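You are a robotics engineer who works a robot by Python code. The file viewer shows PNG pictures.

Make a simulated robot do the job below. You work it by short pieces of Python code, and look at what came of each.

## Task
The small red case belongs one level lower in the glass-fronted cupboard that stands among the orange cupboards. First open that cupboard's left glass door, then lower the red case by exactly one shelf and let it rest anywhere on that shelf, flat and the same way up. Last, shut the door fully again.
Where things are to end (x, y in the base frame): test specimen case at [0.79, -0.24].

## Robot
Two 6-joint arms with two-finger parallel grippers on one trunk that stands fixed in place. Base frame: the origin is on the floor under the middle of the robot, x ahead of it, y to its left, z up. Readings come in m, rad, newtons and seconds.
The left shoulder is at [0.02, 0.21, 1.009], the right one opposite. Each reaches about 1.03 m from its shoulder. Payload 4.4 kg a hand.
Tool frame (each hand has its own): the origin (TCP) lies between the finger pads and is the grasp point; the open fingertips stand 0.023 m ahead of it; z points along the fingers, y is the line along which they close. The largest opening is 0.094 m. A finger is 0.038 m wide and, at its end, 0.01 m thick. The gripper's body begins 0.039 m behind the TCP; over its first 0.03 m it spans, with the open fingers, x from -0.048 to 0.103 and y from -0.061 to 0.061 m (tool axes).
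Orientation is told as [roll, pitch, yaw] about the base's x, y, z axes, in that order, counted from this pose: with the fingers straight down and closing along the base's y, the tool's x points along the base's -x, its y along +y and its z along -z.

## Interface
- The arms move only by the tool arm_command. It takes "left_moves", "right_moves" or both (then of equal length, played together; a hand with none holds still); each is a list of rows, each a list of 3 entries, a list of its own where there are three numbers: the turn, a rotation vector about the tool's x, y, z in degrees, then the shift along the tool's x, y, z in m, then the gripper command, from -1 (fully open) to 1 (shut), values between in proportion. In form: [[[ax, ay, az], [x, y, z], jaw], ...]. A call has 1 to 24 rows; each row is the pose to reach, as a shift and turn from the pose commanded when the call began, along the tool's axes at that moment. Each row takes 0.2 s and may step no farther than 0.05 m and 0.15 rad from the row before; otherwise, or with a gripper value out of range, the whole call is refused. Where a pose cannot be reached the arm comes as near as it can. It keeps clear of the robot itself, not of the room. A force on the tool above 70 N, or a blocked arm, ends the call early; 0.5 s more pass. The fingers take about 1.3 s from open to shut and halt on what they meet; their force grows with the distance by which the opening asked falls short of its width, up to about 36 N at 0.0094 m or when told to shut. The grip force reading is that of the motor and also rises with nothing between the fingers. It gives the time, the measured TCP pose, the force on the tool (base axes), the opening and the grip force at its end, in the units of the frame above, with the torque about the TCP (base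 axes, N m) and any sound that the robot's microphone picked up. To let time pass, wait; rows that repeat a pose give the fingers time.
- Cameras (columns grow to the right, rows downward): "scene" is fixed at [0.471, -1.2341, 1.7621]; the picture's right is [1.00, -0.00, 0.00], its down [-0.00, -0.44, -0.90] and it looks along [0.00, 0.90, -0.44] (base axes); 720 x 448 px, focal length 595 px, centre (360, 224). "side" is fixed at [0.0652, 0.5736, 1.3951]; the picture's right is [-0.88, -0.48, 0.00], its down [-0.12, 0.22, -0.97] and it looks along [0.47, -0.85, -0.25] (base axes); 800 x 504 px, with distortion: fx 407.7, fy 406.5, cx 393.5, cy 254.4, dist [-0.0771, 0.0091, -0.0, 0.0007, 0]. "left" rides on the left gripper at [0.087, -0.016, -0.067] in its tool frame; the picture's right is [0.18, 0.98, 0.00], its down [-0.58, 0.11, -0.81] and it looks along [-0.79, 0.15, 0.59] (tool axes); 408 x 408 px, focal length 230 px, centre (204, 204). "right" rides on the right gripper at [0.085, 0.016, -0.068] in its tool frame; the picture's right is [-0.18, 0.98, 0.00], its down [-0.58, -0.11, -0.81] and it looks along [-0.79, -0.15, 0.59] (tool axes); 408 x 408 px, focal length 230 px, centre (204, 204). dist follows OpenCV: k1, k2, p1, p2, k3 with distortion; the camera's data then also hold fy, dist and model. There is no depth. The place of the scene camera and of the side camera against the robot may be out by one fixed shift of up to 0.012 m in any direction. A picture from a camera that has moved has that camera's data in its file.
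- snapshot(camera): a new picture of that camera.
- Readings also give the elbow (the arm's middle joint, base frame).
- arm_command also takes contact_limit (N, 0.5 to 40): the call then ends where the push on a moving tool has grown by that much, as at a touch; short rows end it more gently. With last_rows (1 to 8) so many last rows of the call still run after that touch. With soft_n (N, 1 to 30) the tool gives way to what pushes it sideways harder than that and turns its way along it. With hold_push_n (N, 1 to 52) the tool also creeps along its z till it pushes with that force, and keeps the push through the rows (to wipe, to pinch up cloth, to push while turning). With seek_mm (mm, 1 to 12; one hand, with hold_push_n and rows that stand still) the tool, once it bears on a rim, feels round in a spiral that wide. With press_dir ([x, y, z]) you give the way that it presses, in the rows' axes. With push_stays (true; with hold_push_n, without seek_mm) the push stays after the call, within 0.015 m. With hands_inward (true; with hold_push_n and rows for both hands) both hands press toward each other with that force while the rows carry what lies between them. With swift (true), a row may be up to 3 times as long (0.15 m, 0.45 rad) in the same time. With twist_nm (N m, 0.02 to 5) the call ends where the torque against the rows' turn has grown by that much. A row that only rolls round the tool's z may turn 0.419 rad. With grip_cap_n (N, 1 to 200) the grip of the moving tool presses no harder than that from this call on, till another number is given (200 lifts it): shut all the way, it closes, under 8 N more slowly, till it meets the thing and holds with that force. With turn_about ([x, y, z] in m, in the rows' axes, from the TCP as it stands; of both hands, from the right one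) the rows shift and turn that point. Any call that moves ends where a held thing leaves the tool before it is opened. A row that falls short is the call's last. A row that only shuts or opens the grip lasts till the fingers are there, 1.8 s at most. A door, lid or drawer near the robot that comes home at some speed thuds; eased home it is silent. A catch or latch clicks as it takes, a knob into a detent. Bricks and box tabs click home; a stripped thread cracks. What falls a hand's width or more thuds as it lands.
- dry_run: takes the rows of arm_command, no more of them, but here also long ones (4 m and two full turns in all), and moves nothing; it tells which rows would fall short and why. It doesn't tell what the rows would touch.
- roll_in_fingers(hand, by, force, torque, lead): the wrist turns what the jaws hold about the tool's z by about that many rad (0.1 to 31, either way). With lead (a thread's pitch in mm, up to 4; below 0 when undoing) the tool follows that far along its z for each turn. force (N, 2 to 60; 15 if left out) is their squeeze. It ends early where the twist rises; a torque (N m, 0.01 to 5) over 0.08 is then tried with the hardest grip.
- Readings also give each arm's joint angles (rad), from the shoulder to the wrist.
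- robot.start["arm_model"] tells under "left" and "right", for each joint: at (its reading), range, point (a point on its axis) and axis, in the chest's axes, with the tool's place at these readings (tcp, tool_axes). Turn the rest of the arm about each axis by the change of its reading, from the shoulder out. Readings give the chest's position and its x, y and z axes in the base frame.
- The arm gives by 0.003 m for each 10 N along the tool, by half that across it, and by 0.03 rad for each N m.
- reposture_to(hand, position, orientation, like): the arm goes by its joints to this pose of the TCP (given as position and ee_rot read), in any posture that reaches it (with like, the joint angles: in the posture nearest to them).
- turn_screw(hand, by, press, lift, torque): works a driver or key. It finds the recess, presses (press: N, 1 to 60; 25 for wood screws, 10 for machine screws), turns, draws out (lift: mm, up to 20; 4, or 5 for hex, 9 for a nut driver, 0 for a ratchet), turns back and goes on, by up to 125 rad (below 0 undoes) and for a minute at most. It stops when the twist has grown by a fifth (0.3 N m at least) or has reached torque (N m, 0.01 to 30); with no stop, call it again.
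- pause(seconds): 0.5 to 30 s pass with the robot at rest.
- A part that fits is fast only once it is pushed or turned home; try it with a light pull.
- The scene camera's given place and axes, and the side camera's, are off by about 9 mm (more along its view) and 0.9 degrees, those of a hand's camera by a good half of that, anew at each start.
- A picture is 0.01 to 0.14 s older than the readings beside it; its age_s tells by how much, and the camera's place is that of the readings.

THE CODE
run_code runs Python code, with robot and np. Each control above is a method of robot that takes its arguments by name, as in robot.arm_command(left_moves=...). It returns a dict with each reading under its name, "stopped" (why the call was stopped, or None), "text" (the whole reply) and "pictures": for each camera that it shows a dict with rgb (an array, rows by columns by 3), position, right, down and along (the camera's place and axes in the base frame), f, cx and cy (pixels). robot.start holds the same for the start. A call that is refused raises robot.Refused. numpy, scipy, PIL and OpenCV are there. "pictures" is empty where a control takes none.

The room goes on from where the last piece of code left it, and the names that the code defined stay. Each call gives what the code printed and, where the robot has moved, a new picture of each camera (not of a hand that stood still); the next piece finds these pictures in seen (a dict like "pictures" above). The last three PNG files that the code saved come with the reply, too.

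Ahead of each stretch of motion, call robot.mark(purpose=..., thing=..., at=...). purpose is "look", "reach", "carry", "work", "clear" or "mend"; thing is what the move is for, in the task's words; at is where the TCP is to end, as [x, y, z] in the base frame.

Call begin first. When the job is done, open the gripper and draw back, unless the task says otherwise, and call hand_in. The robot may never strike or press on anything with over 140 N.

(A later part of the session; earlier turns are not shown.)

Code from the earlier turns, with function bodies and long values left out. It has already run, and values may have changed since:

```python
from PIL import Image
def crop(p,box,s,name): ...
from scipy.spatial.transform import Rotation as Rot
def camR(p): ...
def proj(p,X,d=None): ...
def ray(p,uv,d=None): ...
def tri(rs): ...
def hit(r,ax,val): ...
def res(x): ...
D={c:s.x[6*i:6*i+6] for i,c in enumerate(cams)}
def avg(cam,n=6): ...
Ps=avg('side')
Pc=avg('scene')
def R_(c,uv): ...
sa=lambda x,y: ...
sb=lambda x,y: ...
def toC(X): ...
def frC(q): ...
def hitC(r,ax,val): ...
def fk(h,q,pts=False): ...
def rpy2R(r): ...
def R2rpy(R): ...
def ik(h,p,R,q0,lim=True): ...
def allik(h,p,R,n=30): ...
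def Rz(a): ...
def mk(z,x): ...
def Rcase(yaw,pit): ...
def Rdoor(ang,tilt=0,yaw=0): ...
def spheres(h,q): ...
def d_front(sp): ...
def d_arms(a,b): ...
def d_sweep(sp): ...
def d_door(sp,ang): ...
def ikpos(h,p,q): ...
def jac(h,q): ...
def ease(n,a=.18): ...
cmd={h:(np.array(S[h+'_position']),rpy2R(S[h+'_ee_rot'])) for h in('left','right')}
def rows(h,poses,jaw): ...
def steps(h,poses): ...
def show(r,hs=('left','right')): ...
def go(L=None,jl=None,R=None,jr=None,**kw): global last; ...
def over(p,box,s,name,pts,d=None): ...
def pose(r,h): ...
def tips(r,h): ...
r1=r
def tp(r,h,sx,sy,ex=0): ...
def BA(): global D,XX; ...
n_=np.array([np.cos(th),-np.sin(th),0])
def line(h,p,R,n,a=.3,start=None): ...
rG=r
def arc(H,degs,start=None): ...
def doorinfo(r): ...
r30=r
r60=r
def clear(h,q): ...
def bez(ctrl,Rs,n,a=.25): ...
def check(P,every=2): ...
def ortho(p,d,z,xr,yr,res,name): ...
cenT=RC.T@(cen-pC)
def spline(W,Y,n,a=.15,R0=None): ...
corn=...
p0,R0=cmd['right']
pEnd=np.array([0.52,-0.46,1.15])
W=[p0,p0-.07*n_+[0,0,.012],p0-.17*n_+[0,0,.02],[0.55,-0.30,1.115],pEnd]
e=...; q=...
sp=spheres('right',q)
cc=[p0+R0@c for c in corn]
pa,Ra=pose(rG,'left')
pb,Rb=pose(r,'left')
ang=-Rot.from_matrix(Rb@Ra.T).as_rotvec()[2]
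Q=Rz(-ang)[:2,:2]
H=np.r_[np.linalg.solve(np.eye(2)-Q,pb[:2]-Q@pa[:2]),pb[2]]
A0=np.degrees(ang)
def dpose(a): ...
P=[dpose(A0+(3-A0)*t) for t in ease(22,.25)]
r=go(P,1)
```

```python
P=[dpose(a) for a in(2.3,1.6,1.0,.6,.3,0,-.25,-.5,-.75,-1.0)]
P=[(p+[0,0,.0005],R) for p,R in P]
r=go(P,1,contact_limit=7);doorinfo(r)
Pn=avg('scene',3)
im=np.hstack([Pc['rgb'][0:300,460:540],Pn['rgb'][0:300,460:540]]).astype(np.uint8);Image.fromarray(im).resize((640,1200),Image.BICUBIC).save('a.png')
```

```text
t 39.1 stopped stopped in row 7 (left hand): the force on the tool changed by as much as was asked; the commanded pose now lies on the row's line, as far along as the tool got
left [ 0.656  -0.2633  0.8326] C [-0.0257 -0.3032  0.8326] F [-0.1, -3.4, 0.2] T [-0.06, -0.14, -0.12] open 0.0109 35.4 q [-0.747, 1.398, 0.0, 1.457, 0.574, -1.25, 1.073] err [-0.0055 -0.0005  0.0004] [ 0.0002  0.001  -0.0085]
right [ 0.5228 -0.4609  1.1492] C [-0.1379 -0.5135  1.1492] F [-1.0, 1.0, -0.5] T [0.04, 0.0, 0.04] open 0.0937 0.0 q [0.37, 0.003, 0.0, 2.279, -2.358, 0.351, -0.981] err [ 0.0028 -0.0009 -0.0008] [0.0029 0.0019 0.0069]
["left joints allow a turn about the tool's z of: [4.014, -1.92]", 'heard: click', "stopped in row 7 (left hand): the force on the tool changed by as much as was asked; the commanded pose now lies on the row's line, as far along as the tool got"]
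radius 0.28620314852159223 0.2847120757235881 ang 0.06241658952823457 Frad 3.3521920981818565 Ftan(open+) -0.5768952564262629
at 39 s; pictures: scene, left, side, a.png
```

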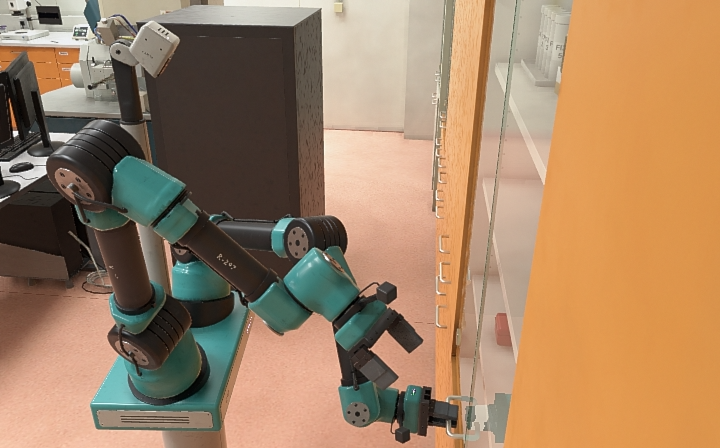

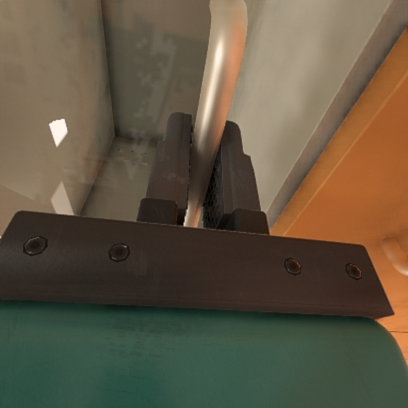

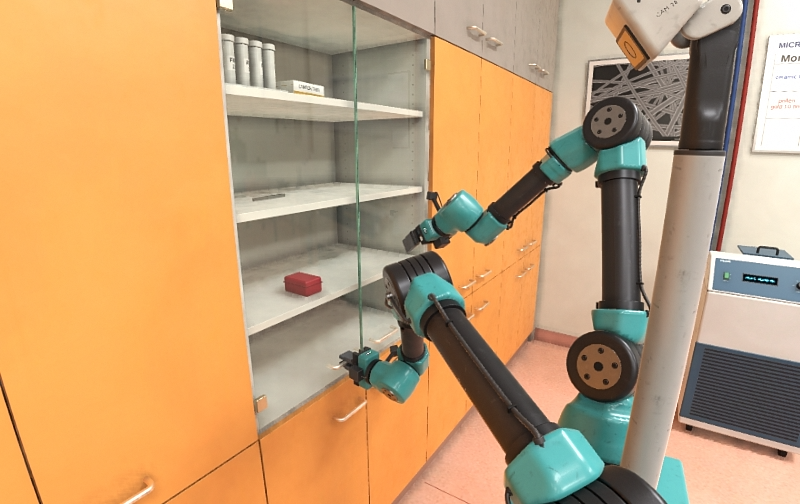

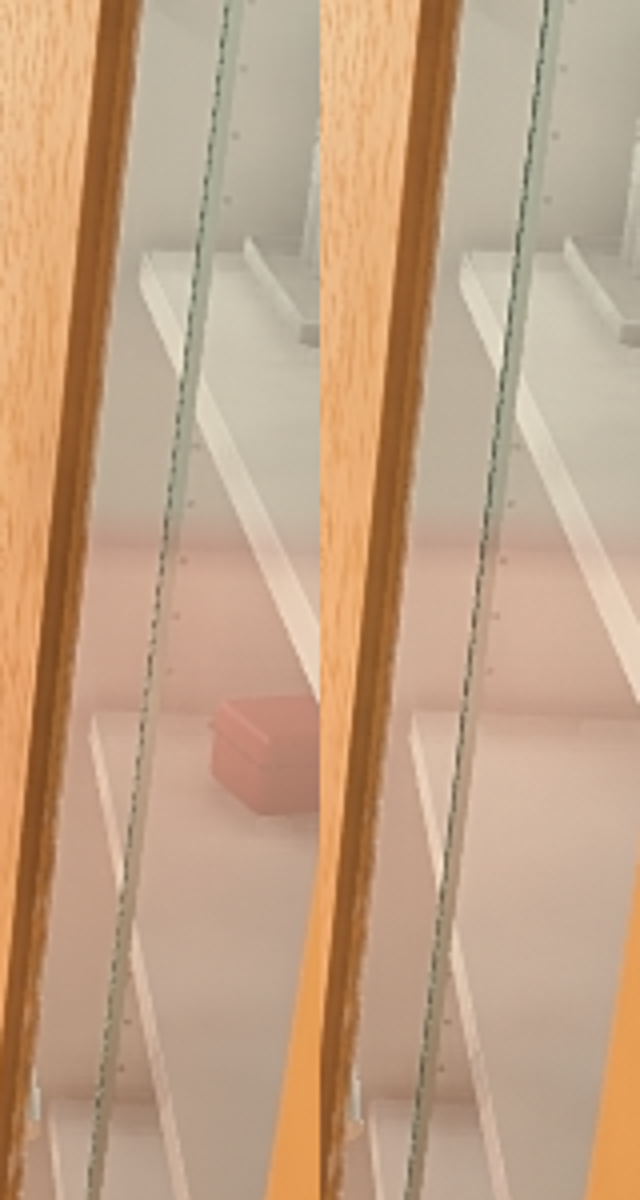

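```python
cmd['left']=pose(r,'left'); p,R=cmd['left']; pe=p-0.14*R[:,2]
robot.mark(purpose='clear',thing='handle of the left glass door',at=pe.tolist())
P=[cmd['left']]*3+line('left',pe,R,8,.35)
r=go(P,[0,0,0,-.2,-.4,-.7,-1,-1,-1,-1,-1])
Pn=avg('scene',4);Pm=avg('side',4)
im=np.hstack([Pc['rgb'][230:448,435:525],Pn['rgb'][230:448,435:525]]).astype(np.uint8);Image.fromarray(im).resize((900,1090),Image.BICUBIC).save('a.png')
im=np.hstack([Ps['rgb'][0:400,215:440],Pm['rgb'][0:400,215:440]]).astype(np.uint8);Image.fromarray(im).resize((1125,1000),Image.BICUBIC).save('b.png')
```

```text
t 42.0 stopped None
left [ 0.5188 -0.2301  0.8314] C [-0.1655 -0.2843  0.8314] F [1.0, 0.3, 1.4] T [0.01, 0.0, 0.02] open 0.0939 0.1 q [-0.89, 1.342, 0.0, 1.831, 0.674, -1.515, 1.248] err [-0.0005  0.0031 -0.0015] [ 0.     0.    -0.011]
right [ 0.5228 -0.4608  1.1491] C [-0.1379 -0.5134  1.1491] F [-0.9, 0.6, 0.1] T [0.0, 0.02, 0.0] open 0.0937 0.0 q [0.37, 0.003, 0.0, 2.279, -2.358, 0.351, -0.981] err [ 0.0028 -0.0008 -0.0009] [0.0029 0.0019 0.0069]
["left joints allow a turn about the tool's z of: [4.189, -1.745]"]
at 42 s; pictures: scene, left, side, a.png, b.png
```

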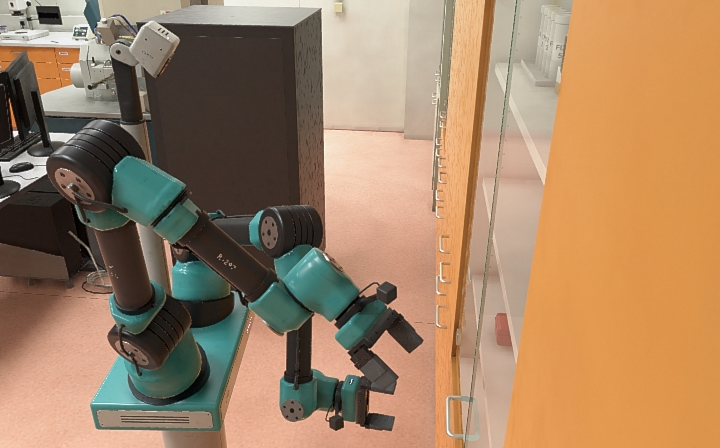

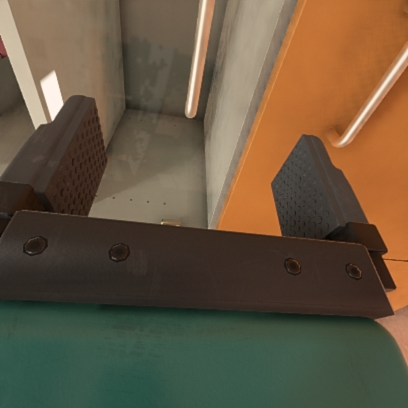

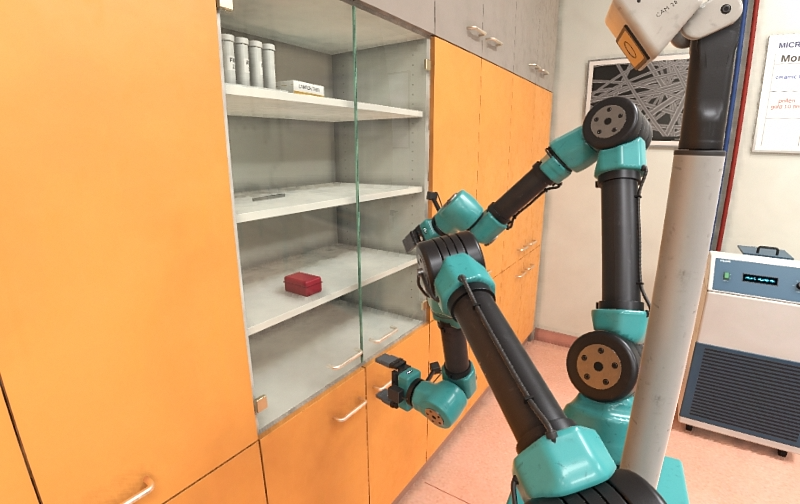

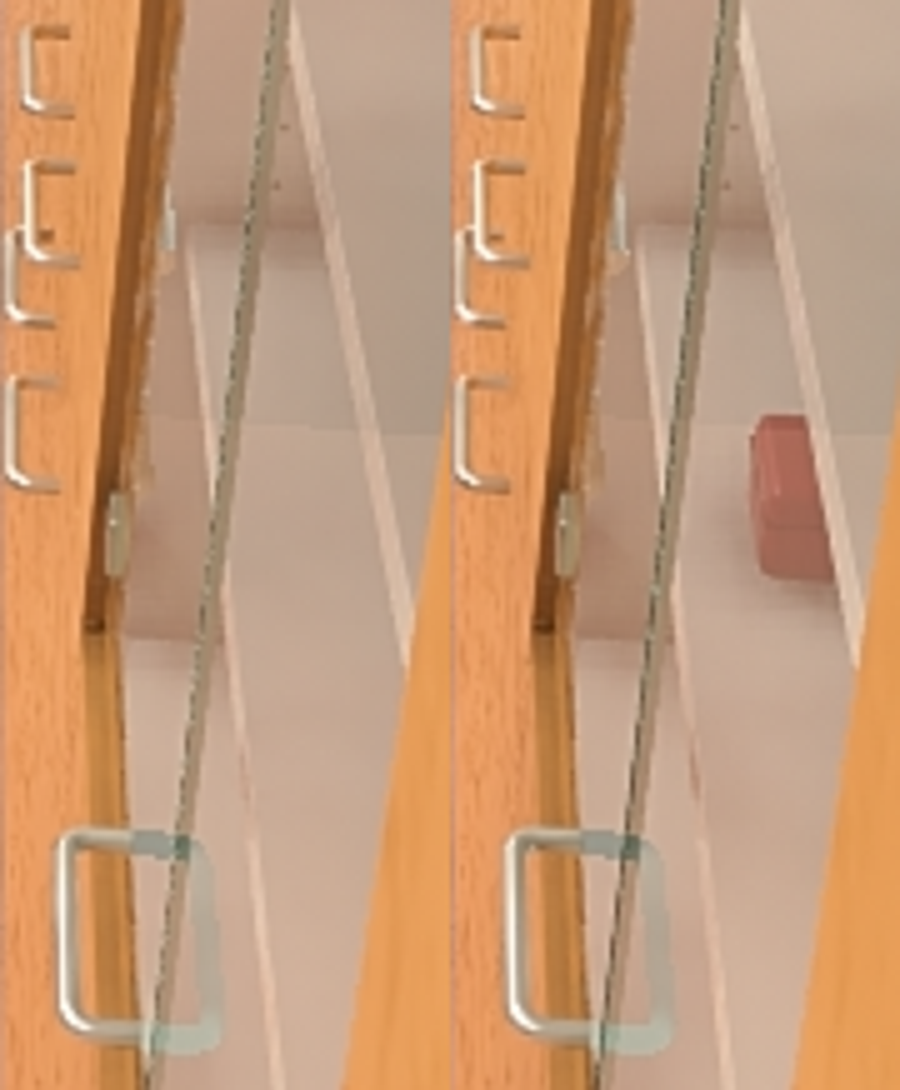

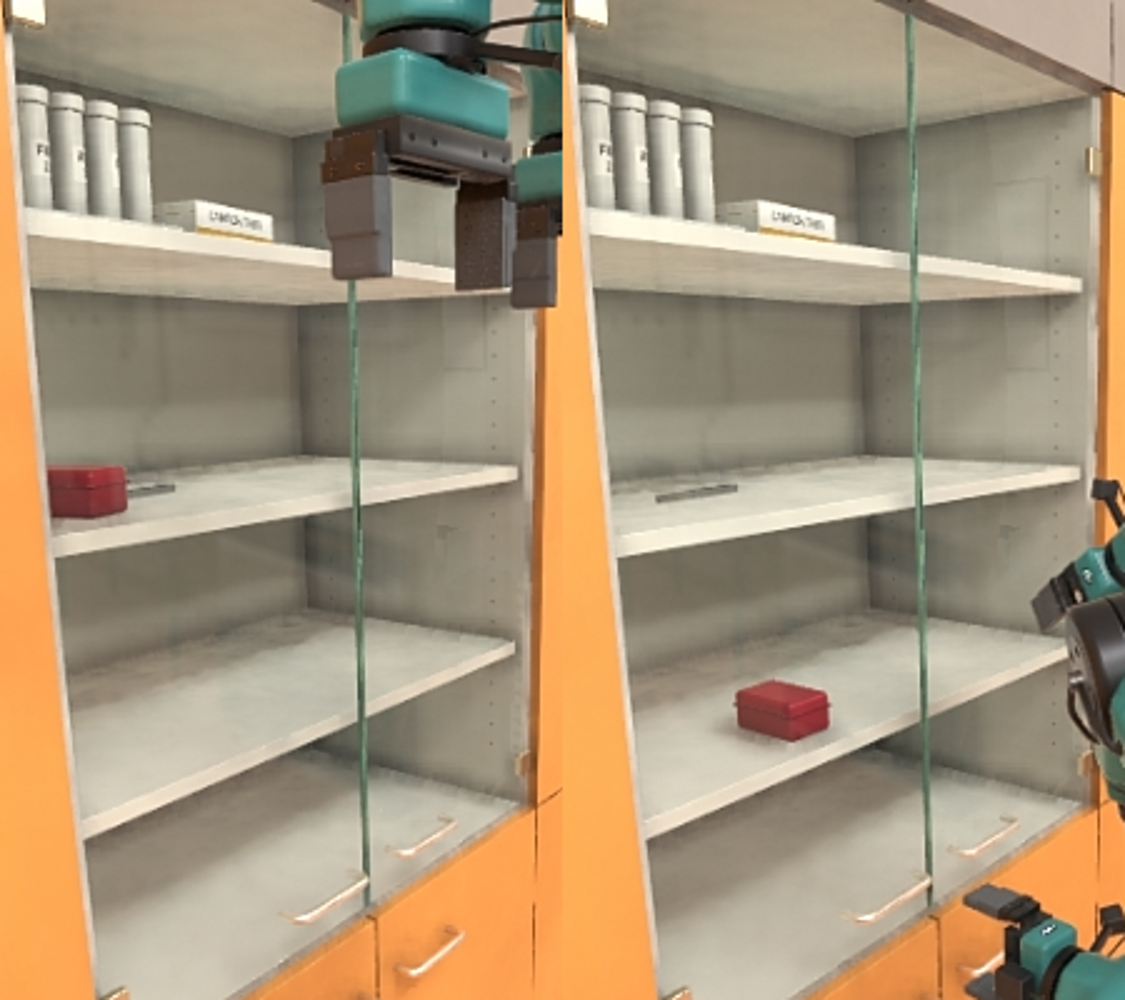

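Request:
hand_in()

```text
Handed in.
```

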